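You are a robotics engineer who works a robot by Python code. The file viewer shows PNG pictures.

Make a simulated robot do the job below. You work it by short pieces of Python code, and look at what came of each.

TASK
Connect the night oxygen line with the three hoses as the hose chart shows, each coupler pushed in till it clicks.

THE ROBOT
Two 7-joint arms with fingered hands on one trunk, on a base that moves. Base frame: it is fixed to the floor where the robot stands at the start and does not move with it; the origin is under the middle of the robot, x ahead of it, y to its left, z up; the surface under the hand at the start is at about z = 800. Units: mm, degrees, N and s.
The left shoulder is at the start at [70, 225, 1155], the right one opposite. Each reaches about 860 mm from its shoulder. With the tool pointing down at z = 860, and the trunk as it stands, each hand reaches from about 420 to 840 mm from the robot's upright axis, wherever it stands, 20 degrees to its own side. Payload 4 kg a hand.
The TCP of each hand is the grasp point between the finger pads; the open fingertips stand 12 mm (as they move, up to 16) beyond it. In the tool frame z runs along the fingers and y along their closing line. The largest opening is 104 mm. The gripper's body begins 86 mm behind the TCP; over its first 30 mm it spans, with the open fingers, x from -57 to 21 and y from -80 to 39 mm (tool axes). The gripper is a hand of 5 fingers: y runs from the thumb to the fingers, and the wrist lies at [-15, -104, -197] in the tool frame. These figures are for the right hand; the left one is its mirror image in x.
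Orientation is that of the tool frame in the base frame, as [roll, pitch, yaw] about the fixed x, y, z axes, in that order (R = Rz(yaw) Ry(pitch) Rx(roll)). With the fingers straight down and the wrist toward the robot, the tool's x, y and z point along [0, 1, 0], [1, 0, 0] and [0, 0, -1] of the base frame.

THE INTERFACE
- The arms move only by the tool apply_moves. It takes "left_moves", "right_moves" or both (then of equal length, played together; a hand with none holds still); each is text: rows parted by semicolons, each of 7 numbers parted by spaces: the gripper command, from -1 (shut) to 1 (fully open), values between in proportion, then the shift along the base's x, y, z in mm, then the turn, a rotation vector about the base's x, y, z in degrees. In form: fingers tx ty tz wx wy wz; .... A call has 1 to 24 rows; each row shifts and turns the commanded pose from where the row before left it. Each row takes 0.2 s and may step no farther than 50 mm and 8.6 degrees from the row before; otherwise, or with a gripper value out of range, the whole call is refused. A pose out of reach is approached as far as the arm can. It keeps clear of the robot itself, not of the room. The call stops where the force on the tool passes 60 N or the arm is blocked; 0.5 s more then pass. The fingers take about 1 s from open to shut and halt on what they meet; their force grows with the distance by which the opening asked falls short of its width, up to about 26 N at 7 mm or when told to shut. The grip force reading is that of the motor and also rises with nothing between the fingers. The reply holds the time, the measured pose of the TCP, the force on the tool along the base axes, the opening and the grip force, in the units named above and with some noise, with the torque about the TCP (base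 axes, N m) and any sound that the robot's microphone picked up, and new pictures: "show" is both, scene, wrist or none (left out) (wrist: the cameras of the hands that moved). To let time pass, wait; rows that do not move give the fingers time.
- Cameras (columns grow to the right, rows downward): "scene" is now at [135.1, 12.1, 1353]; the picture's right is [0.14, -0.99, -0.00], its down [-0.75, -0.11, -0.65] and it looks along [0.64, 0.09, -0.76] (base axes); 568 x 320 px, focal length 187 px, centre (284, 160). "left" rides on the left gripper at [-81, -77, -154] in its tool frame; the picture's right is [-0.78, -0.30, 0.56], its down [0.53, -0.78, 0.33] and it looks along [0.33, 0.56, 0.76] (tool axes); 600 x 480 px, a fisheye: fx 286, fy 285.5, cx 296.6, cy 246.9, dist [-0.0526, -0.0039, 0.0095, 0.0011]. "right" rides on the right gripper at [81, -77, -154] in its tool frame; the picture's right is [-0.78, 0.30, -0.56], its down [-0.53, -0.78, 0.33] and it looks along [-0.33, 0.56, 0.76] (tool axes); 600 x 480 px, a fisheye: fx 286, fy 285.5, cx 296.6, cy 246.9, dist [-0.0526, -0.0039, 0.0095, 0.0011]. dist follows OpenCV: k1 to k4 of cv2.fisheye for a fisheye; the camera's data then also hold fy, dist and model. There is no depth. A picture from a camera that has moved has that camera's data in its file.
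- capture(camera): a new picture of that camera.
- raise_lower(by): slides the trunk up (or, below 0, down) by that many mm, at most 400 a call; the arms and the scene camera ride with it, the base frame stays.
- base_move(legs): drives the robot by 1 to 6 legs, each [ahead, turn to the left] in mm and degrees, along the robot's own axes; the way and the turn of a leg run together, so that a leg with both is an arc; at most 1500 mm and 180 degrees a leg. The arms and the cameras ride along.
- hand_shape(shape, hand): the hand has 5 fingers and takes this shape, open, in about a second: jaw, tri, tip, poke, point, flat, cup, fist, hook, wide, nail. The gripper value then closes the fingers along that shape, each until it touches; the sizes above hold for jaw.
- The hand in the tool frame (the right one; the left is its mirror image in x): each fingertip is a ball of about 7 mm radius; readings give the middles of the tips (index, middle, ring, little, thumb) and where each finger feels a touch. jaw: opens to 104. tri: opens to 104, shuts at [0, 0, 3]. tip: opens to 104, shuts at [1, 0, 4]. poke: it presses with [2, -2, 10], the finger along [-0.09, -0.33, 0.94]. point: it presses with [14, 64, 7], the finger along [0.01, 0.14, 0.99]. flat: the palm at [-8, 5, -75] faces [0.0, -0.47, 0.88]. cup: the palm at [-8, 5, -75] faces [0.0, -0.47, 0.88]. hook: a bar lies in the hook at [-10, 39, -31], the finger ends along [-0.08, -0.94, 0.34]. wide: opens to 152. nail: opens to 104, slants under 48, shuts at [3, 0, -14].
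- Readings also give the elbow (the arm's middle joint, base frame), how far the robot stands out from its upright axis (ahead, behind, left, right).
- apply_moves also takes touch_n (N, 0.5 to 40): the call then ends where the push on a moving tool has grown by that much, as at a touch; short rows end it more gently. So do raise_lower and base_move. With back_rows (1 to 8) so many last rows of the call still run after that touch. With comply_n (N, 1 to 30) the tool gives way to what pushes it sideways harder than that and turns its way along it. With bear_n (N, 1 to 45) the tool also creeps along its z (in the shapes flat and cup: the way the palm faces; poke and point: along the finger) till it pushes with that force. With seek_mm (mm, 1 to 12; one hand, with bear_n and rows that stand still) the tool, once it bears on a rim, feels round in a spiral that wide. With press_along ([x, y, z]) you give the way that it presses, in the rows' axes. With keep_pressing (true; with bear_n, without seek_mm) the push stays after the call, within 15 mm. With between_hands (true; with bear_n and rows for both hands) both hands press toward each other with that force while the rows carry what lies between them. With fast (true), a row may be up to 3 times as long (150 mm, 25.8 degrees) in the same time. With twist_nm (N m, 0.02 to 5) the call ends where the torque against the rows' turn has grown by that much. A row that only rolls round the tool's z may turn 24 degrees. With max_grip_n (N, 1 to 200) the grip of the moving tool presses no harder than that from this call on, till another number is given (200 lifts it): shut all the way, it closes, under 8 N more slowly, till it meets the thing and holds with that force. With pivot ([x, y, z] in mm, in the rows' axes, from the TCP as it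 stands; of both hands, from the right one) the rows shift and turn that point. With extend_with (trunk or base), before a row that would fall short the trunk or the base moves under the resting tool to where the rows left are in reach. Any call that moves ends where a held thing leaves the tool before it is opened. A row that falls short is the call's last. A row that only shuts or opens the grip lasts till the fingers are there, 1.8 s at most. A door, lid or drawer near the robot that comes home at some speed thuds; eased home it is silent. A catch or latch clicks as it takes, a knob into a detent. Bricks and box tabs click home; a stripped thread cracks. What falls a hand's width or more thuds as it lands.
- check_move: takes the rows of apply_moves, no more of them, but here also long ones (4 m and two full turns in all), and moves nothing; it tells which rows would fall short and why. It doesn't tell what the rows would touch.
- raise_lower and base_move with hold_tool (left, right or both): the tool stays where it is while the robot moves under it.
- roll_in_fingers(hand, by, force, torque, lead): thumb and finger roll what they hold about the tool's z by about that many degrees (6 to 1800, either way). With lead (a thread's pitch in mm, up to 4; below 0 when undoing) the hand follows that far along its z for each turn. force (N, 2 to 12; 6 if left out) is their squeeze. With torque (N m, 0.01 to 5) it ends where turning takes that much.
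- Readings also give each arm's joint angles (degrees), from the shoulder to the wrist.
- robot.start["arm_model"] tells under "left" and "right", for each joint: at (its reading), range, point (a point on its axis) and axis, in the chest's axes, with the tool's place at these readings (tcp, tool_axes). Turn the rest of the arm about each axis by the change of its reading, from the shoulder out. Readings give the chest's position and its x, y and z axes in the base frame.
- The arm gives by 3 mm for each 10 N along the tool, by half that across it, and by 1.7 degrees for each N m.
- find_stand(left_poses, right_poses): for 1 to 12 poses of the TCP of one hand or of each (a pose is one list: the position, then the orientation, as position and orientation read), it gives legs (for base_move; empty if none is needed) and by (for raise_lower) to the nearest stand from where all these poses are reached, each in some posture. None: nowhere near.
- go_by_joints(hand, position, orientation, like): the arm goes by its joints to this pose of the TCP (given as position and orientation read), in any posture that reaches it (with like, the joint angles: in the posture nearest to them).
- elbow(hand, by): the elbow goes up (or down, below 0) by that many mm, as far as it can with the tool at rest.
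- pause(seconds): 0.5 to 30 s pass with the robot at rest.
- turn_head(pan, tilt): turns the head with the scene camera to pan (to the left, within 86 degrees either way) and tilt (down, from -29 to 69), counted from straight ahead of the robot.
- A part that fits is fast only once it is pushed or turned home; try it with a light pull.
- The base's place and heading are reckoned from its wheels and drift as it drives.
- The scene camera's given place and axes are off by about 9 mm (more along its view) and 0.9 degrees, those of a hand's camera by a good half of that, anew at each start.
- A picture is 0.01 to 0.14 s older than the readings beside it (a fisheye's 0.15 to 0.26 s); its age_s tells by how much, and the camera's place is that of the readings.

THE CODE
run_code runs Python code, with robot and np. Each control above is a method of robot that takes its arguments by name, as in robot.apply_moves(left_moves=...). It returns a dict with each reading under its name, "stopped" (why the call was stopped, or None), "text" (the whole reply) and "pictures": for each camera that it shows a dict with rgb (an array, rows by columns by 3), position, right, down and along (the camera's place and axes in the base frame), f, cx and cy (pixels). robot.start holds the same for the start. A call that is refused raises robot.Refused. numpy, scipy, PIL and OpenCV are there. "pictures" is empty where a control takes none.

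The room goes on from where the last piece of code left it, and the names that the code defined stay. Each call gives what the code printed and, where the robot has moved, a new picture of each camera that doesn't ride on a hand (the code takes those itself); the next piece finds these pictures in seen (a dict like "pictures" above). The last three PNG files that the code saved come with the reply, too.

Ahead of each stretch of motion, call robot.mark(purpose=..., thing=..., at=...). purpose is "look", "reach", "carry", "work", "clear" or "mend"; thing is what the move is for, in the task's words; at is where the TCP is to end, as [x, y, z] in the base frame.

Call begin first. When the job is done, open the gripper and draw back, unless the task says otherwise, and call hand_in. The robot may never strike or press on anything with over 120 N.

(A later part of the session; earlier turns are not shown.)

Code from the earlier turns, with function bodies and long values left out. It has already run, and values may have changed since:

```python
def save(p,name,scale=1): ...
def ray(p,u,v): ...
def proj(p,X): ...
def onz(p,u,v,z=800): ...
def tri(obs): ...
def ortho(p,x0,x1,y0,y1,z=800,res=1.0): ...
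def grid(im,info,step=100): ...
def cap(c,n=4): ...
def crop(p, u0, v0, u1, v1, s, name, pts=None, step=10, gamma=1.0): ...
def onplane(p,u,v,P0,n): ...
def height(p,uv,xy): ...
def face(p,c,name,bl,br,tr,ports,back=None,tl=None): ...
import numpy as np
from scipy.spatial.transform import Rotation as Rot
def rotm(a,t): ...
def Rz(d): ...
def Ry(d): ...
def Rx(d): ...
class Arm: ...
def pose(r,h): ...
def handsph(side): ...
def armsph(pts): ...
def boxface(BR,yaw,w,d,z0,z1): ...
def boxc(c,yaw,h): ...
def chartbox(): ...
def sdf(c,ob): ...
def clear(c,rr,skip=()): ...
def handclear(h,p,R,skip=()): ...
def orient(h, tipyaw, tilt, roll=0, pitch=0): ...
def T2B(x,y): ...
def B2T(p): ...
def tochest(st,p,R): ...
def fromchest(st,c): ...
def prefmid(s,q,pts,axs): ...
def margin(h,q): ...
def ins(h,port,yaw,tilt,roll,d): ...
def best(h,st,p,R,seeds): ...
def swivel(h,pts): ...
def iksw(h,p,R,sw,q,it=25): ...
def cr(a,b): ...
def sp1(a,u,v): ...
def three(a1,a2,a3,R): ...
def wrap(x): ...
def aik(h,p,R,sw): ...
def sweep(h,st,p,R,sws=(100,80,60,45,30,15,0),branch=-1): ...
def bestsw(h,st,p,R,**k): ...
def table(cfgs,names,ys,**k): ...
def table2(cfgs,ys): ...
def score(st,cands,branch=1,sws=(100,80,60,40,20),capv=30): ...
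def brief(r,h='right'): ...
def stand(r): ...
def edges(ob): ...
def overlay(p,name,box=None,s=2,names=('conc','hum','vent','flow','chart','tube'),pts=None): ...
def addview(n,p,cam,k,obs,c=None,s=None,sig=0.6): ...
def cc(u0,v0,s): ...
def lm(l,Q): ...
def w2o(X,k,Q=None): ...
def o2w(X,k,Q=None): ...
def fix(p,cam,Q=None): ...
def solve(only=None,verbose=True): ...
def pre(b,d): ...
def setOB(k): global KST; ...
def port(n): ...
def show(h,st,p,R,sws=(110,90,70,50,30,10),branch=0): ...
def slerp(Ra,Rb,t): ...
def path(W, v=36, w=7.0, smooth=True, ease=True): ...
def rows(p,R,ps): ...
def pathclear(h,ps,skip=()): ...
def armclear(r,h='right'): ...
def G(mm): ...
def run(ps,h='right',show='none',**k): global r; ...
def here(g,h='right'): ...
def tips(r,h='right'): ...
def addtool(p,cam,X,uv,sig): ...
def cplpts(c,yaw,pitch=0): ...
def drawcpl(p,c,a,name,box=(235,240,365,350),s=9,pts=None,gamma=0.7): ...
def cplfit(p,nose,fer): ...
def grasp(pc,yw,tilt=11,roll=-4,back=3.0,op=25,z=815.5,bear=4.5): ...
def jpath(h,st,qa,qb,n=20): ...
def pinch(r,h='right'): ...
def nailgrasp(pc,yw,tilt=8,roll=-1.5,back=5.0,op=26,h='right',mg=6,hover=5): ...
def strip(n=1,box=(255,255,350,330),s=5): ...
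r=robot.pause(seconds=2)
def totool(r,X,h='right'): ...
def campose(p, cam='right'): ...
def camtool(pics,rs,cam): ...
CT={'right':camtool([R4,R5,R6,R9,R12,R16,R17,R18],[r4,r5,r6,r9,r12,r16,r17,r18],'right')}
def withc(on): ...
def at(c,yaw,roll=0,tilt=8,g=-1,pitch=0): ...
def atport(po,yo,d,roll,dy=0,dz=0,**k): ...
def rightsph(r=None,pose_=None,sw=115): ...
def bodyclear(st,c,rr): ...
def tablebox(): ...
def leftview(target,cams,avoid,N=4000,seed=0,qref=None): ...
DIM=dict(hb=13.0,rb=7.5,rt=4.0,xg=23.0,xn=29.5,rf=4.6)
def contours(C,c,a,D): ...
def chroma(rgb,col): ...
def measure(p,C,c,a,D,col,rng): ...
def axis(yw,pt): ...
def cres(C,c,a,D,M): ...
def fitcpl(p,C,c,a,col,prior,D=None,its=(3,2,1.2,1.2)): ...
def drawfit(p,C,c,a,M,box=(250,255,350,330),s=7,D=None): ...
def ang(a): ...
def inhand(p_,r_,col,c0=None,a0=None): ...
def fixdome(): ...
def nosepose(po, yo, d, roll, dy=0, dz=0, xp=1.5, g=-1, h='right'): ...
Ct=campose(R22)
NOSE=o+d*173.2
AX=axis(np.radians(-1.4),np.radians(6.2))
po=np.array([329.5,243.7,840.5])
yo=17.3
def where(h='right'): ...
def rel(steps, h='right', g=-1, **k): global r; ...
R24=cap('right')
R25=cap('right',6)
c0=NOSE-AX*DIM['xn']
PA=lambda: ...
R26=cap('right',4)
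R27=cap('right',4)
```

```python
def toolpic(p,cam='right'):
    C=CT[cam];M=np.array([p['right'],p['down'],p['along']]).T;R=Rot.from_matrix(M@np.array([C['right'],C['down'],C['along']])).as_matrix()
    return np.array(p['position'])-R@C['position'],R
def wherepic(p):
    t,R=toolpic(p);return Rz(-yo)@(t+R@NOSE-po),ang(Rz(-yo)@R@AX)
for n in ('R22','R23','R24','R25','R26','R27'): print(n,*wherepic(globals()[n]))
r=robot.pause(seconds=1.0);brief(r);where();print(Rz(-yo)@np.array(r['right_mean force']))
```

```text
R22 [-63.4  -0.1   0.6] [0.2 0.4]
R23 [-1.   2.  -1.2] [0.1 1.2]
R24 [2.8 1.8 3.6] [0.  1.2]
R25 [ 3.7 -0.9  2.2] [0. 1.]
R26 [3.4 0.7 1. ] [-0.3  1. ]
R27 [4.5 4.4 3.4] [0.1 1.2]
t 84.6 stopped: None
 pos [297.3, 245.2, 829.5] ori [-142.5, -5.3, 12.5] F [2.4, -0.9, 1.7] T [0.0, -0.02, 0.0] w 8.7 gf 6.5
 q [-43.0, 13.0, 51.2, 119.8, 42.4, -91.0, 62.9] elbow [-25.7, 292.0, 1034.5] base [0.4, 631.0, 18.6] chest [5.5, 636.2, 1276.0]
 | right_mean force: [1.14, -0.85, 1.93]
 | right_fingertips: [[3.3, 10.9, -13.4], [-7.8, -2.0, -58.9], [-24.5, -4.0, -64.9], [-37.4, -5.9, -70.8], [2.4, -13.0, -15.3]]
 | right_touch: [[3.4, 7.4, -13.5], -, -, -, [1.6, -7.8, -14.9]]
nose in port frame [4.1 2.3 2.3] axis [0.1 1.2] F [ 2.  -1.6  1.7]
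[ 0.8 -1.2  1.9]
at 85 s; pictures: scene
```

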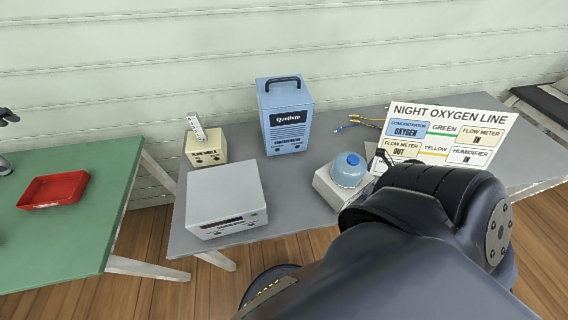

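```python
def mf(h='right'): return Rz(-yo)@np.array(r.get(h+'_mean force',r[h+'_force']))
rel([(0,-1.3,2.0),(0,0,0),(0,0,0),(0,0,0)],max_grip_n=9);where();print(mf())
rel([(0,0,0)]*8,bear_n=6,press_along=PA(),comply_n=1);brief(r);where();print(mf())
R28=cap('right',4);print(wherepic(R28))
drawcpl(Ct|{'rgb':R28['rgb']},c0,AX,'a.png',box=(255,245,365,345),s=11,gamma=0.55,pts=np.array(r['right_fingertips'])[[0,4]])
```

```text
nose in port frame [4.9 1.8 4.2] axis [0.1 1.1] F [ 0.1 -0.9  0. ]
[ 0.3 -0.8 -0.1]
t 87.4 stopped: None
 pos [297.7, 244.2, 831.1] ori [-142.3, -5.0, 12.3] F [-5.9, -2.9, -0.4] T [0.02, -0.04, -0.04] w 8.8 gf 9.3
 q [-42.6, 13.4, 51.2, 119.7, 42.5, -91.6, 63.3] elbow [-22.2, 292.2, 1031.0] base [0.4, 631.0, 18.6] chest [3.7, 633.7, 1275.5]
 | right_mean force: [-4.19, -1.7, -0.08]
 | right_fingertips: [[3.7, 10.7, -12.7], [-7.7, -1.9, -59.2], [-24.8, -3.5, -64.8], [-36.9, -5.9, -70.6], [2.4, -13.0, -15.3]]
 | right_touch: [[4.8, 7.1, -12.4], -, -, -, [1.2, -7.5, -16.0]]
 | right joints allow a turn about the tool's z of: [110.0, -220.0]
nose in port frame [4.2 1.1 3.7] axis [-0.1  0.9] F [-6.5 -1.  -0.4]
[-4.5 -0.4 -0.1]
(array([5.4, 2.4, 4.8]), array([0., 1.]))
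at 87 s; pictures: scene, a.png
```

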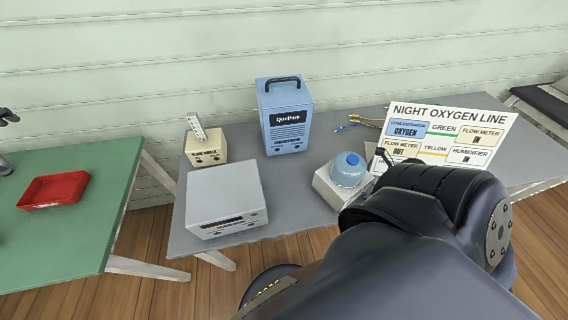

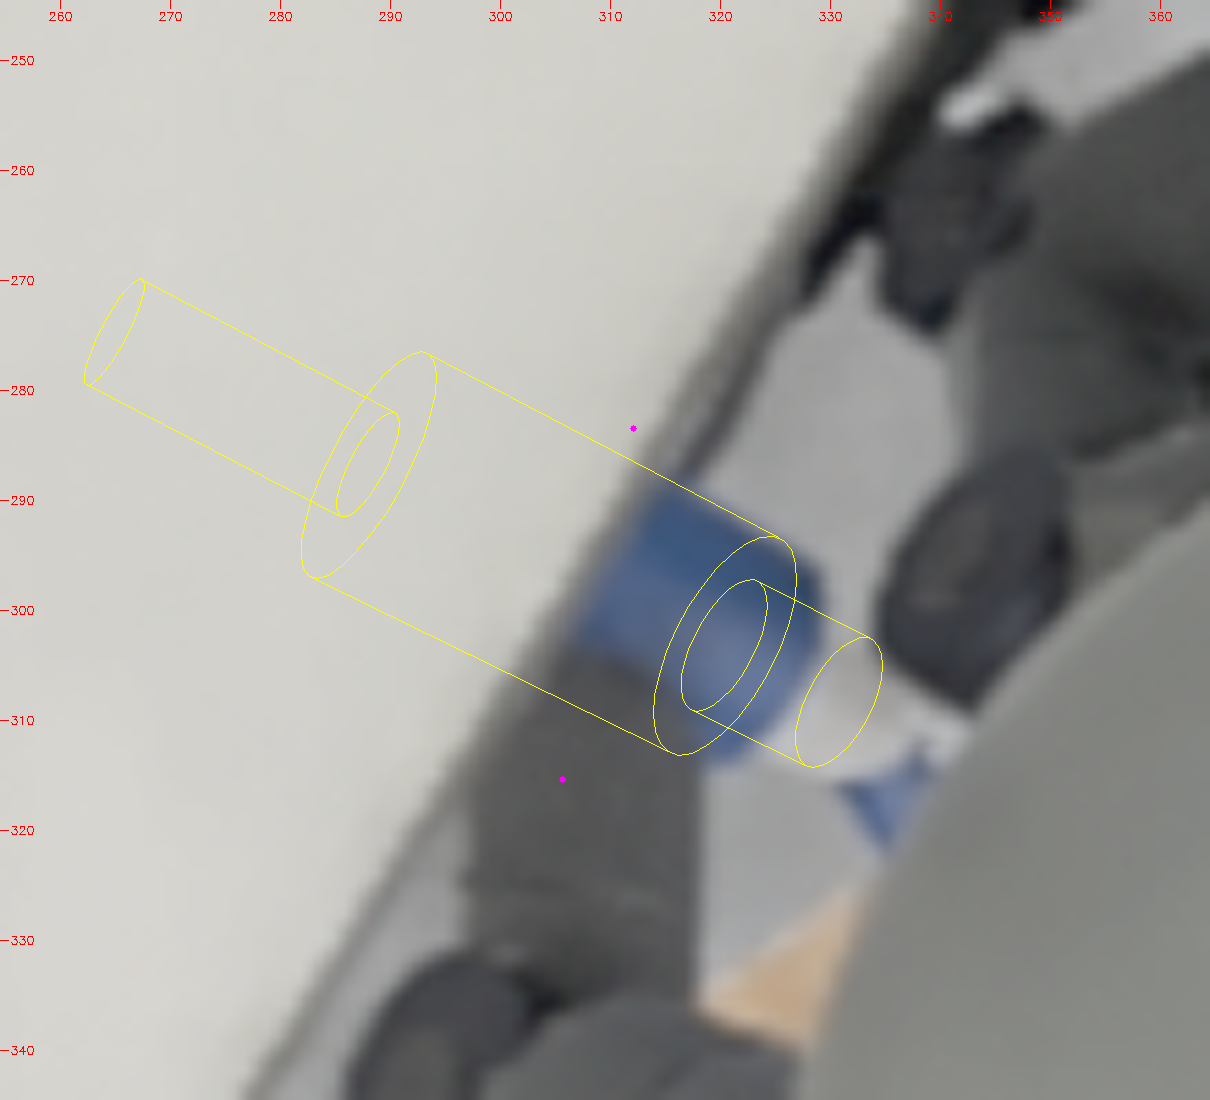

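```python
rel([(0,0,0)]*8,bear_n=12,press_along=PA(),comply_n=1.5,max_grip_n=12);brief(r);where();print(mf())
R29=cap('right',4);print(wherepic(R29))
drawcpl(Ct|{'rgb':R29['rgb']},c0,AX,'a.png',box=(255,245,365,345),s=11,gamma=0.55,pts=np.array(r['right_fingertips'])[[0,4]])
```

```text
t 89.3 stopped: None
 pos [303.9, 245.7, 832.0] ori [-141.9, -5.0, 12.2] F [-8.8, -4.0, -0.3] T [0.03, -0.13, -0.05] w 8.6 gf 11.5
 q [-41.6, 14.1, 50.8, 119.2, 42.5, -92.4, 63.9] elbow [-18.2, 287.2, 1030.3] base [0.4, 631.0, 18.6] chest [3.2, 632.8, 1274.4]
 | right_mean force: [-6.81, -3.06, 0.87]
 | right_fingertips: [[2.8, 11.0, -13.0], [-7.7, -1.9, -59.2], [-24.8, -3.5, -64.8], [-36.5, -4.3, -70.2], [0.5, -12.7, -16.1]]
 | right_touch: [[2.6, 8.1, -13.9], -, -, -, [1.0, -7.3, -15.6]]
 | right joints allow a turn about the tool's z of: [110.0, -220.0]
nose in port frame [10.5  0.6  4.5] axis [-0.2  1. ] F [-9.6 -1.2 -0.3]
[-7.4 -0.9  0.9]
(array([11.3,  1.2,  4.9]), array([-0.3,  1. ]))
at 89 s; pictures: scene, a.png
```

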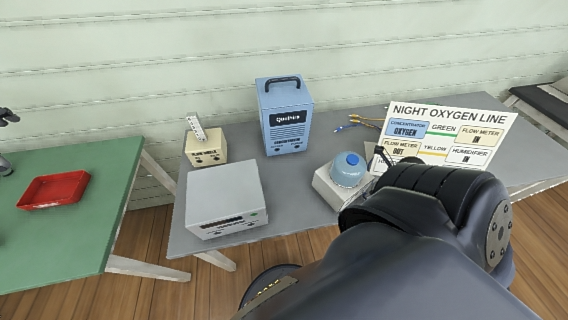

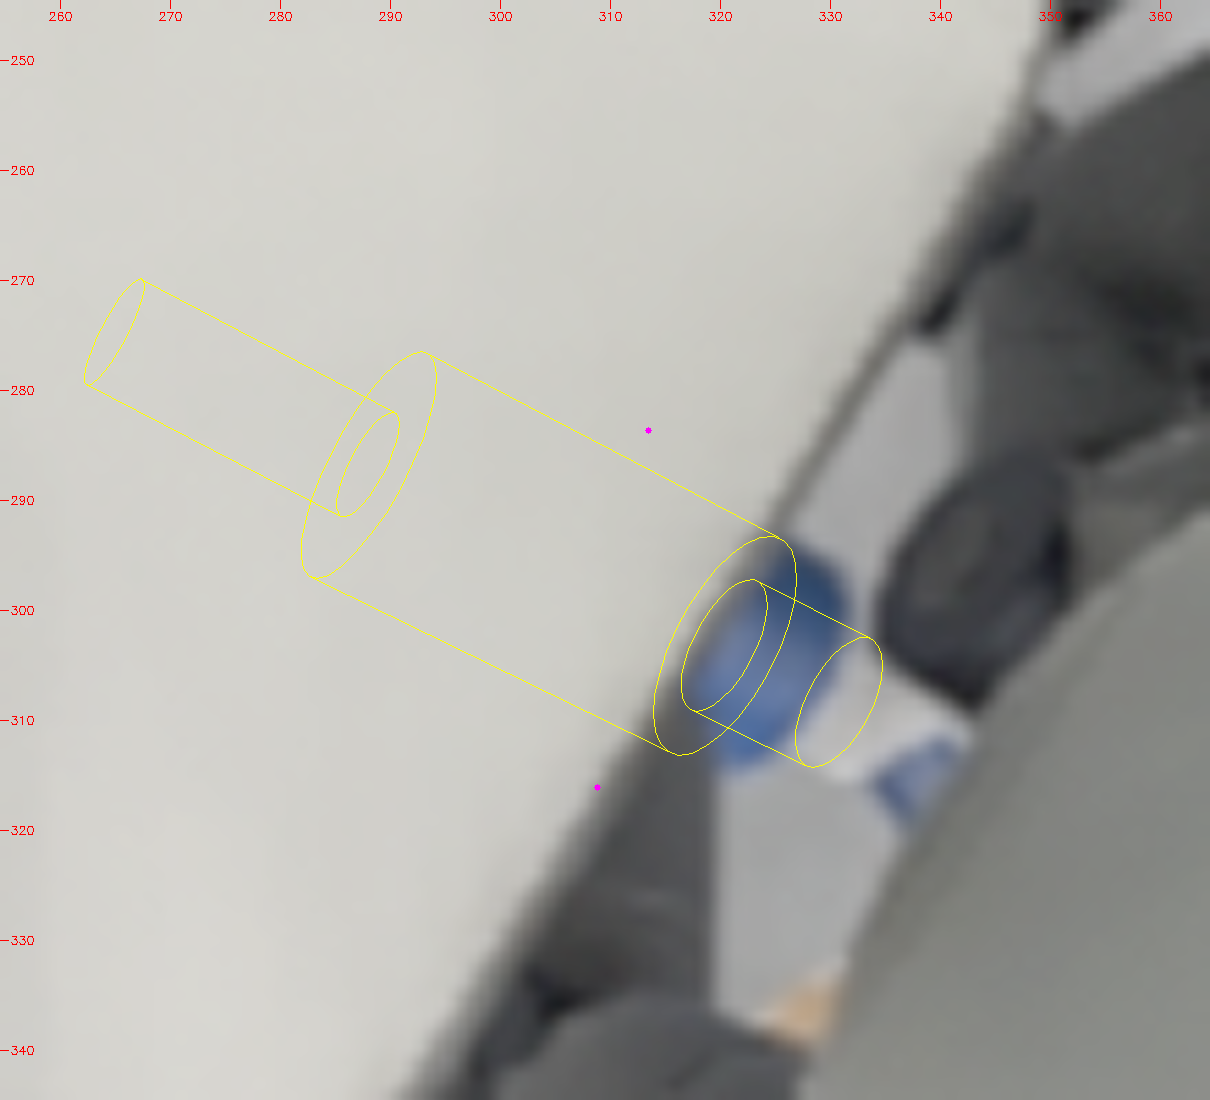

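```python
rel([(0,0,0)]*8,bear_n=16,press_along=PA(),comply_n=1.5,max_grip_n=15);brief(r);where();print(mf())
R30=cap('right',4);print(wherepic(R30))
drawcpl(Ct|{'rgb':R30['rgb']},c0,AX,'a.png',box=(275,245,385,345),s=11,gamma=0.55,pts=np.array(r['right_fingertips'])[[0,4]]);save(R30,'b.png',2)
```

```text
t 91.0 stopped: None
 pos [310.0, 248.5, 831.8] ori [-141.9, -5.0, 12.1] F [-12.0, -4.4, 0.0] T [0.02, -0.12, -0.11] w 8.4 gf 15.1
 q [-40.8, 14.7, 50.4, 118.9, 42.2, -92.8, 64.6] elbow [-9.4, 286.1, 1027.4] base [0.4, 631.0, 18.6] chest [2.7, 632.7, 1274.5]
 | right_mean force: [-10.6, -4.58, 1.01]
 | right_fingertips: [[2.8, 11.0, -13.0], [-7.7, -1.9, -59.2], [-24.8, -3.5, -64.8], [-36.5, -4.3, -70.2], [-1.2, -12.7, -16.4]]
 | right_touch: [[2.9, 7.3, -14.2], -, -, -, [-1.9, -7.3, -16.0]]
 | right joints allow a turn about the tool's z of: [110.0, -220.0]
nose in port frame [17.2  1.4  4.3] axis [-0.3  1. ] F [-12.8  -0.6   0. ]
[-11.5  -1.2   1. ]
(array([17. ,  0.6,  5.5]), array([-0.3,  1. ]))
at 91 s; pictures: scene, a.png, b.png
```

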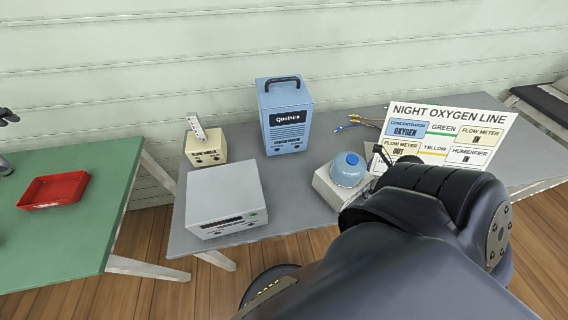

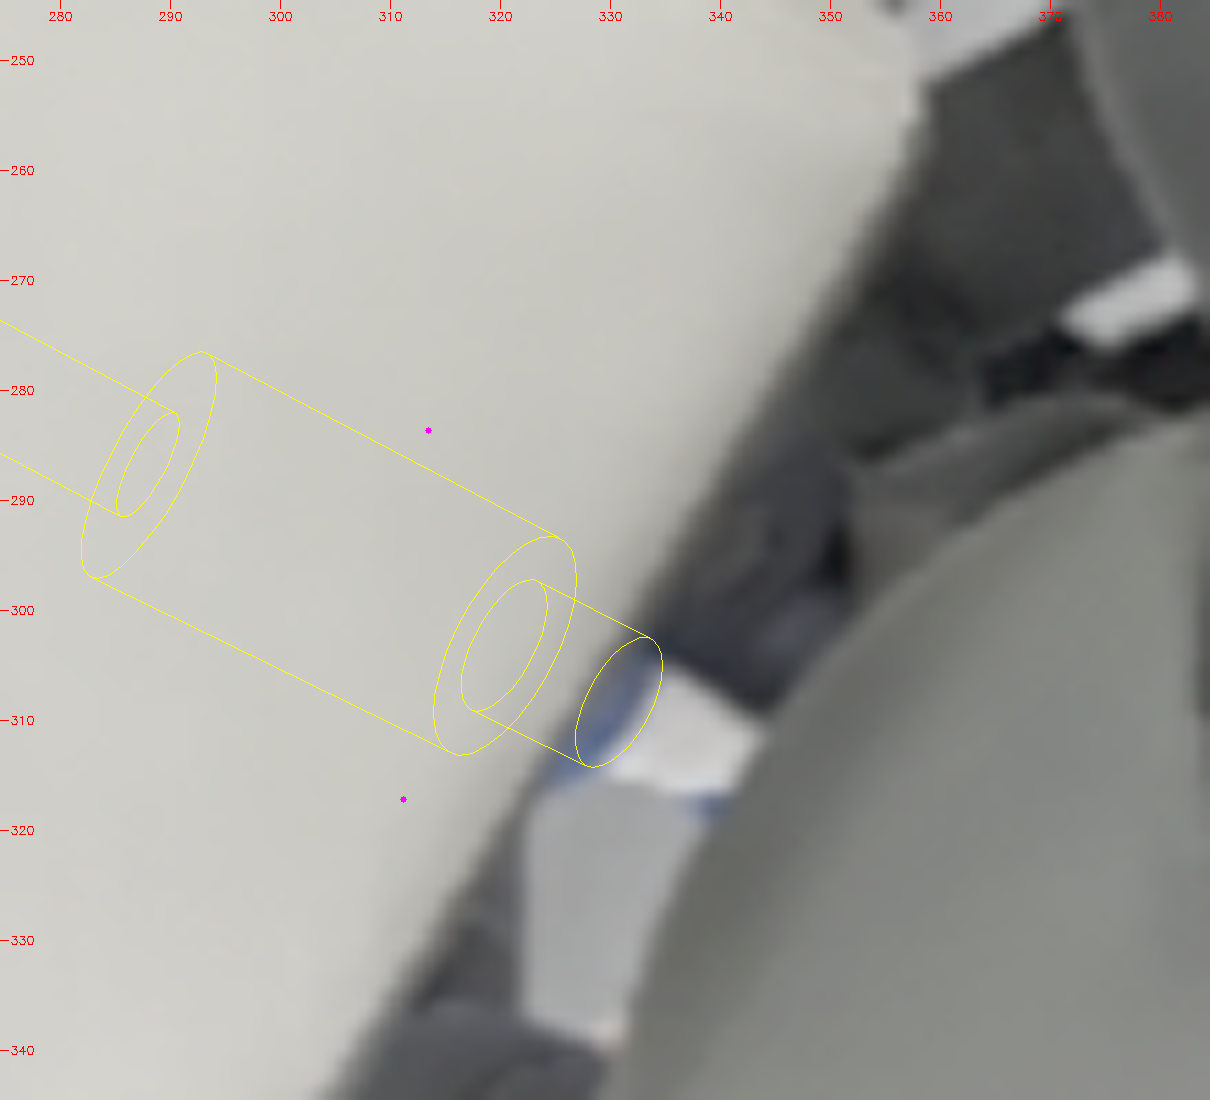

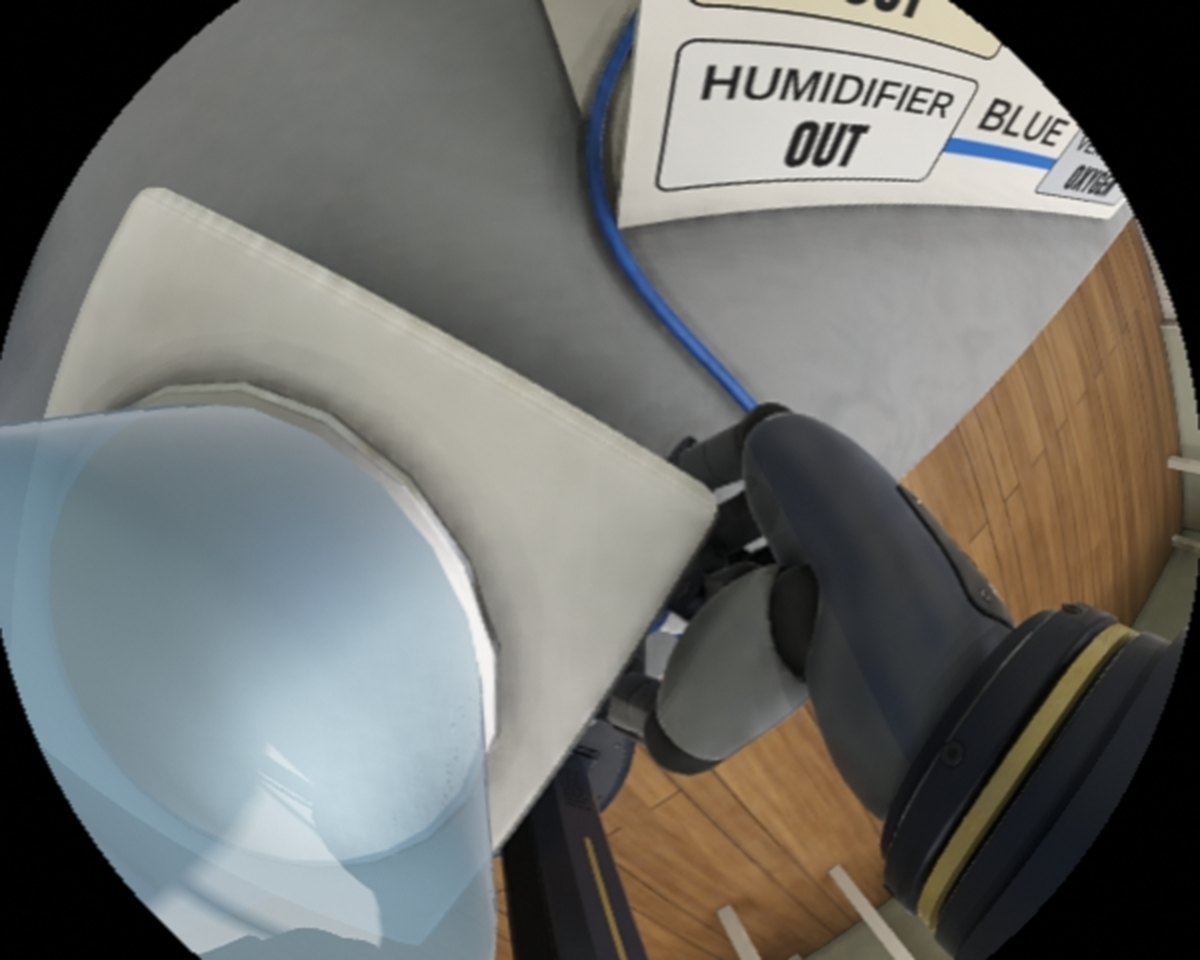

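```python
rel([(0,0,0)]*6,bear_n=19,press_along=PA(),comply_n=1.5,max_grip_n=18);print(r['text']);where();print(mf())
R31=cap('right',4);print(wherepic(R31))
drawcpl(Ct|{'rgb':R31['rgb']},c0,AX,'a.png',box=(275,245,385,345),s=11,gamma=0.55,pts=np.array(r['right_fingertips'])[[0,4]])
```

```text
time: 92.4
left_position: [446.5, 974.8, 1263.9]
left_orientation: [180.0, 0.0, 108.7]
left_force: [-0.2, 0.1, 0.3]
left_mean force: [0.17, 0.19, 0.07]
left_ft_torque: [0.0, -0.04, 0.03]
left_width: 103.6
left_finger_force: 0.0
left_shape: jaw
left_fingertips: [[-5.8, 58.4, 3.1], [11.0, 59.0, 3.8], [27.8, 59.7, 0.1], [43.0, 56.6, -19.2], [0.2, -59.1, 2.6]]
left_joint angles: [152.2, 37.4, -135.8, 109.7, 101.1, -56.3, 60.8]
left_elbow: [71.7, 1091.3, 1505.8]
right_position: [314.4, 249.1, 832.2]
right_orientation: [-141.9, -5.0, 11.7]
right_force: [-14.7, -5.4, 1.7]
right_mean force: [-12.5, -4.51, 1.83]
right_ft_torque: [0.03, -0.17, -0.19]
right_width: 8.5
right_finger_force: 17.9
right_shape: nail
right_fingertips: [[2.8, 11.0, -13.0], [-7.7, -1.9, -59.2], [-24.8, -3.5, -64.8], [-36.5, -4.3, -70.2], [-1.1, -11.9, -15.9]]
right_touch: [[2.7, 7.0, -14.5], -, -, -, [-1.0, -5.9, -15.9]]
right_joint angles: [-39.9, 15.3, 49.8, 118.7, 41.8, -93.4, 65.3]
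right_elbow: [-8.2, 285.1, 1025.7]
right joints allow a turn about the tool's z of: [110.0, -220.0]
trunk travel left (down, up): [-770.0, 170.0]
robot x, y, heading: [0.4, 631.0, 18.6]
stands out: [603.0, 270.0, 493.0, 551.0]
chest position: [2.4, 633.4, 1274.6]
chest axes: [[0.9478, 0.3187, 0.0022], [-0.3187, 0.9478, 0.0002], [-0.002, -0.0009, 1.0]]
head pan, tilt: [-38.0, 53.9]
heard: snap
nose in port frame [21.5  0.4  4.7] axis [-0.7  1. ] F [-15.6  -0.8   1.7]
[-13.3  -0.6   1.8]
(array([22.1,  0.9,  4.6]), array([-0.5,  0.9]))
at 92 s; pictures: scene, a.png
```

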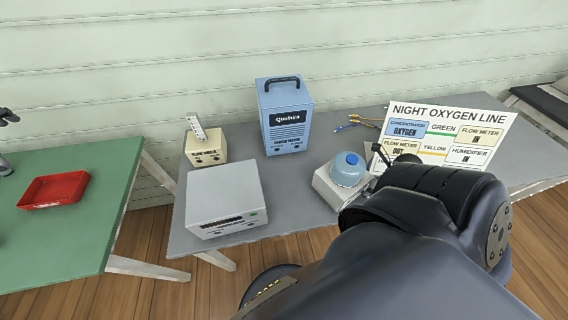

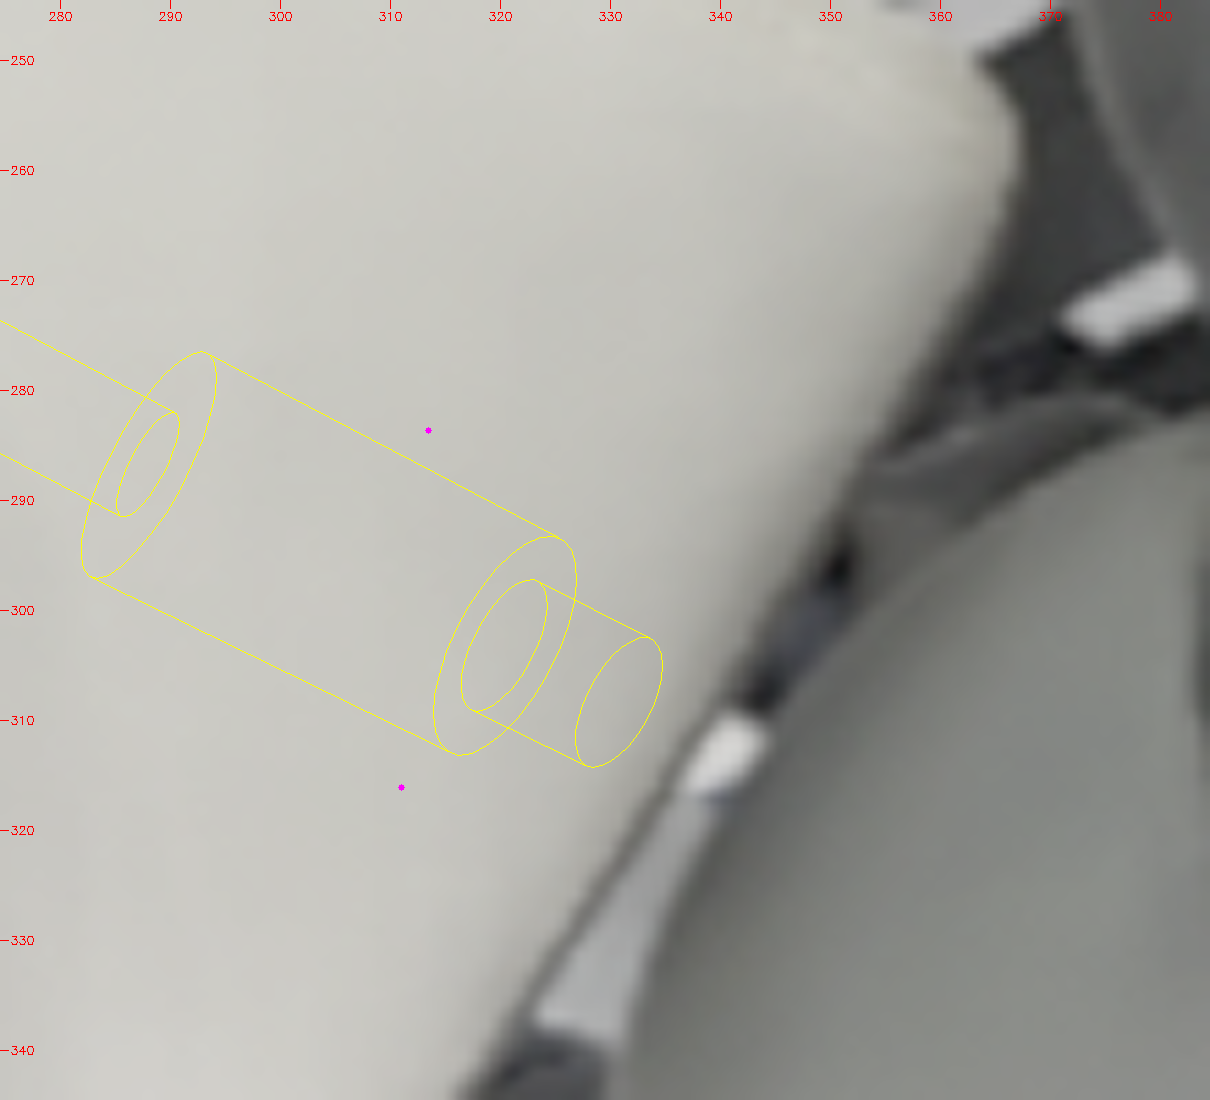

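```python
robot.mark(purpose="work",thing="light pull on the blue coupler in HUMIDIFIER OUT",at=[308.,247.,832.])
rel([(-1.5,0,0)]*3+[(0,0,0)]);where();print(r.get('heard'))
rel([(-1,0,0)]*3+[(0,0,0)]*3);where();print(mf(),r.get('heard'))
R32=cap('right',4);print(wherepic(R32))
drawcpl(Ct|{'rgb':R32['rgb']},c0,AX,'a.png',box=(275,245,385,345),s=11,gamma=0.55,pts=np.array(r['right_fingertips'])[[0,4]])
S32=cap('scene',6);overlay(fix(S32,'scene'),'b.png',(295,95,420,220),9,names=('hum',))
```

```text
nose in port frame [21.1  0.5  4.7] axis [-0.5  1.1] F [-11.1  -1.1   1. ]
None
nose in port frame [20.  -0.   5.1] axis [-0.1  1.2] F [-3.9  0.5  1.3]
[-4.9  0.3  0.6] None
(array([20.1,  1.1,  6.2]), array([-0.1,  1.2]))
at 95 s; pictures: scene, a.png, b.png
```

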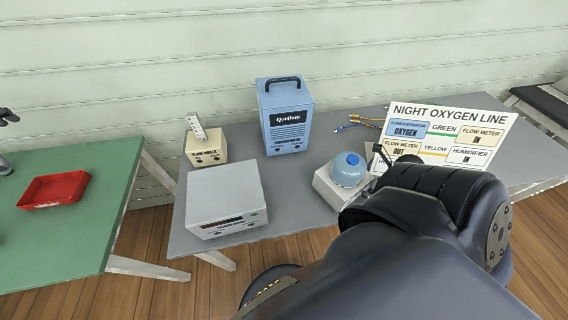

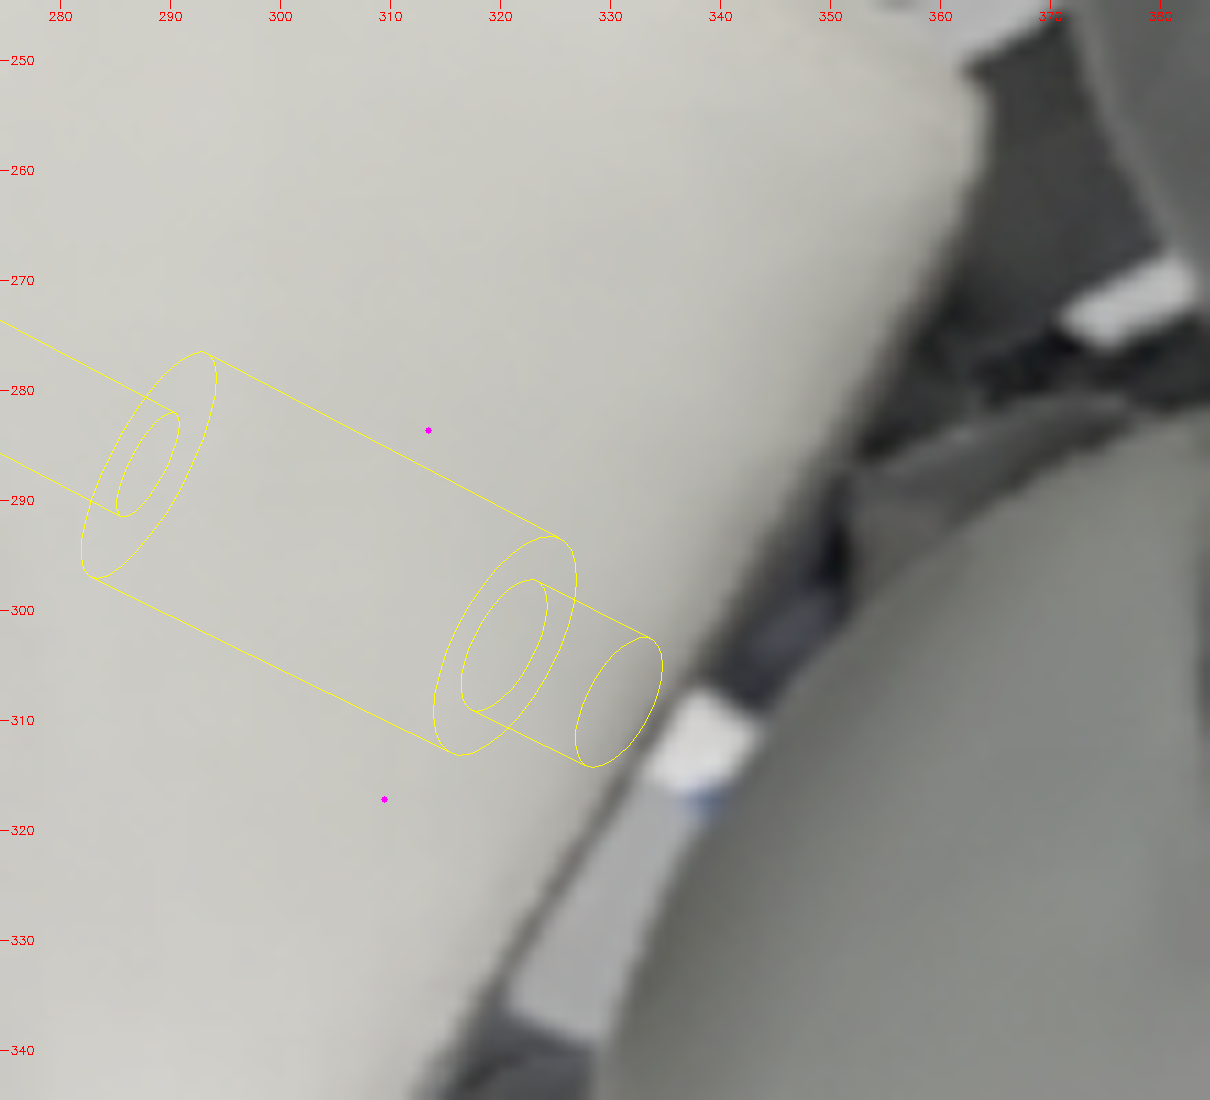

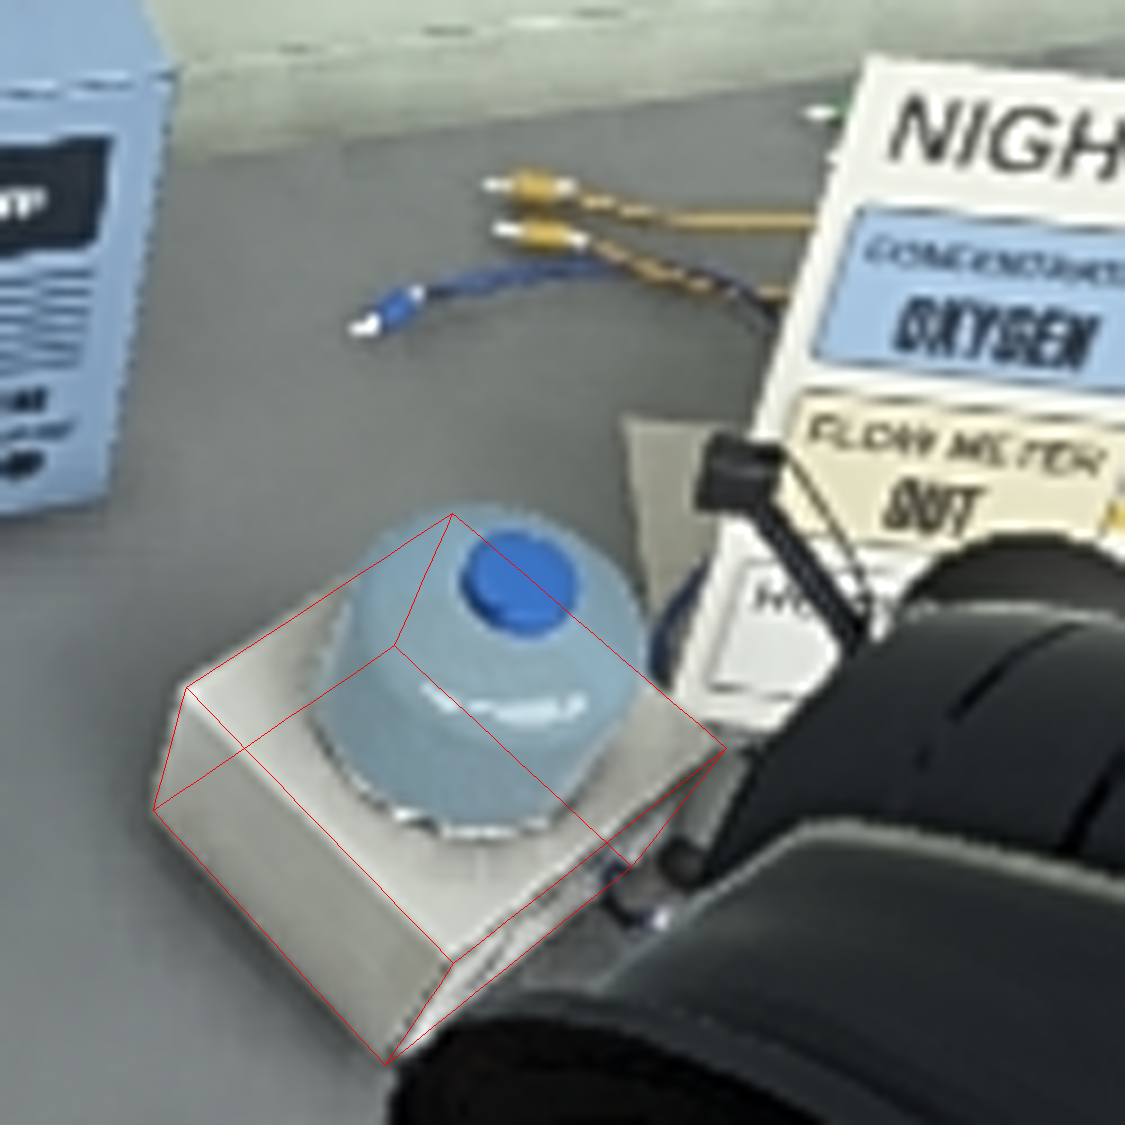

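```python
rel([(-2,0,0)]*4+[(0,0,0)]*3);where();print(mf(),r.get('heard'))
R33=cap('right',4);print(wherepic(R33))
drawcpl(Ct|{'rgb':R33['rgb']},c0,AX,'a.png',box=(275,245,385,345),s=11,gamma=0.55,pts=np.array(r['right_fingertips'])[[0,4]])
F=fix(S32,'scene');c=cc(295,95,9);X=[onz(F,*c(*a),809) for a in [(362,328),(397,308),(421,293)]];d=X[0]-X[2];print(X,np.degrees(np.arctan2(d[1],d[0])))
```

```text
nose in port frame [19.2  0.2  5.3] axis [0.1 1.4] F [ 5.3 -1.1 -0.3]
[ 5.3 -1.4 -0.2] None
(array([18.8,  0.3,  6.4]), array([0.1, 1.3]))
[array([671.6, 169.1, 809. ]), array([679.6, 142.9, 809. ]), array([686. , 124.2, 809. ])] 107.77218732439965
at 96 s; pictures: scene, a.png
```

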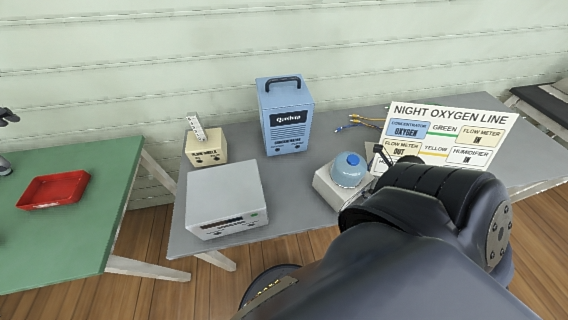

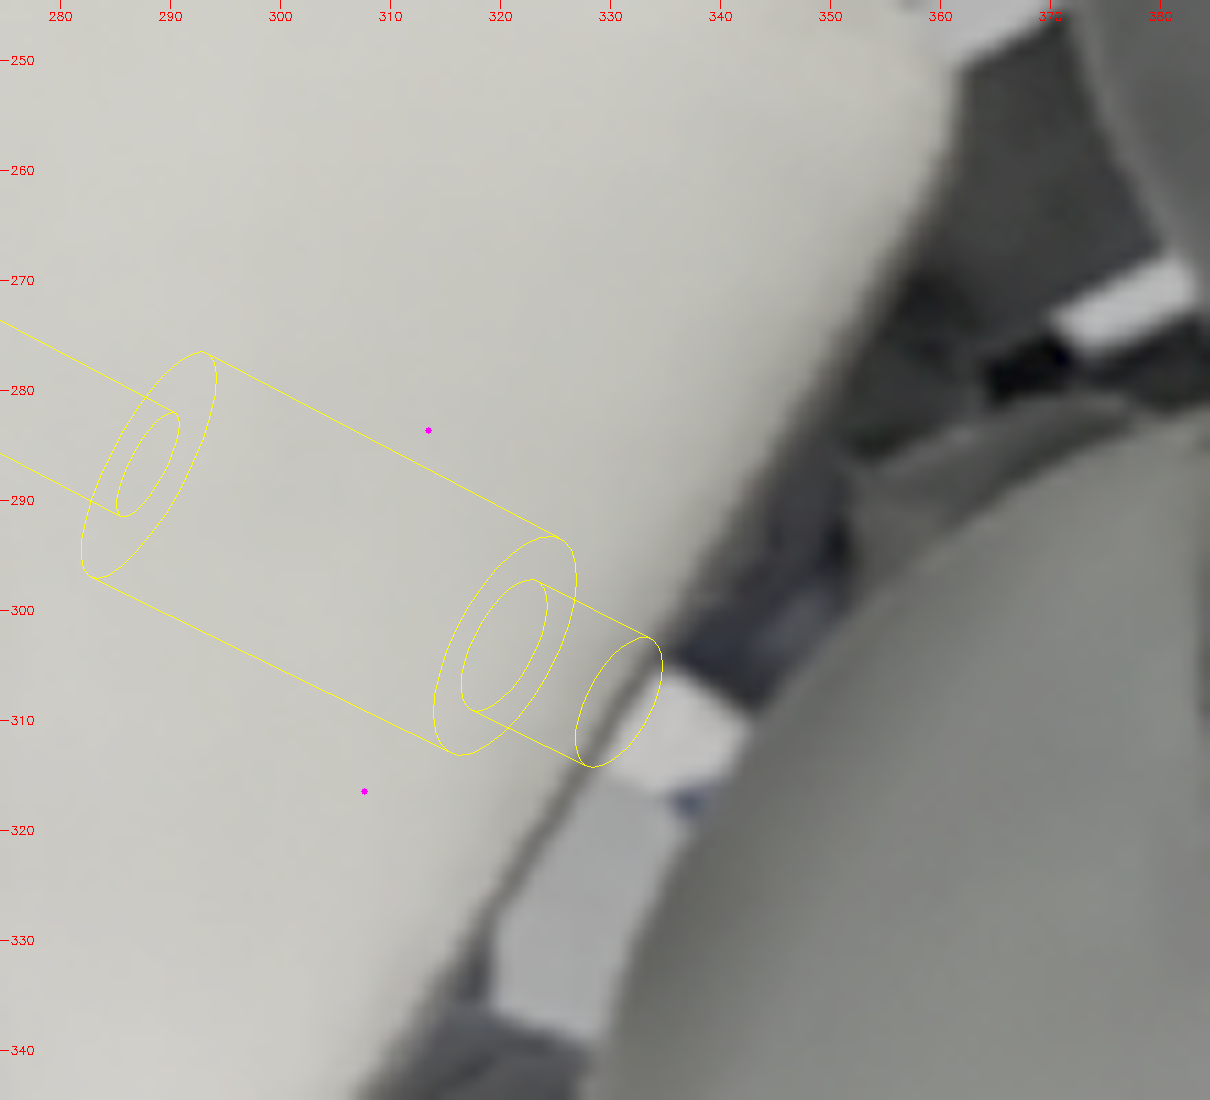

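```python
p,R=pose(r,'right');a=Rz(yo)@[1,0,0];tz=R[:,2]
robot.mark(purpose="clear",thing="blue coupler in HUMIDIFIER OUT",at=[262.,205.,900.])
ps=[(p+a*3,R,G(20)),(p+a*3,R,G(32))]+path([(p+a*3,R,G(32)),(p-a*22-tz*22,R,G(34)),(p-a*62+[0,-18,62],slerp(R,orient('right',20,14,28),1),G(34))],v=18)
print(pathclear('right',ps[2:]))
run(ps,max_grip_n=16);brief(r)
R34=cap('right',4);save(R34,'a.png',2)
u=proj(fix(R34,'right'),po+[0,0,5])[0].astype(int)
drawcpl(fix(R34,'right'),po+Rz(yo)@[-2-12.4,0.5,5],a,'b.png',box=(u[0]-40,u[1]-40,u[0]+70,u[1]+60),s=10)
```

```text
(6.9, 'hum', 4, 0)
t 99.0 stopped: None
 pos [246.7, 211.4, 895.7] ori [-151.6, -12.5, 13.3] F [0.3, -0.4, -1.0] T [0.0, 0.01, 0.01] w 34.2 gf 0.1
 q [-52.7, 2.9, 65.9, 131.2, 48.9, -85.0, 54.7] elbow [-90.2, 328.8, 1070.1] base [0.4, 631.0, 18.6] chest [5.2, 634.9, 1275.2]
 | right_fingertips: [[2.4, 24.1, -13.9], [-7.4, -3.9, -48.9], [-24.9, -6.6, -55.2], [-35.6, -9.4, -61.0], [1.4, -25.1, -15.8]]
 | right joints allow a turn about the tool's z of: [110.0, -220.0]
at 99 s; pictures: scene, a.png, b.png
```

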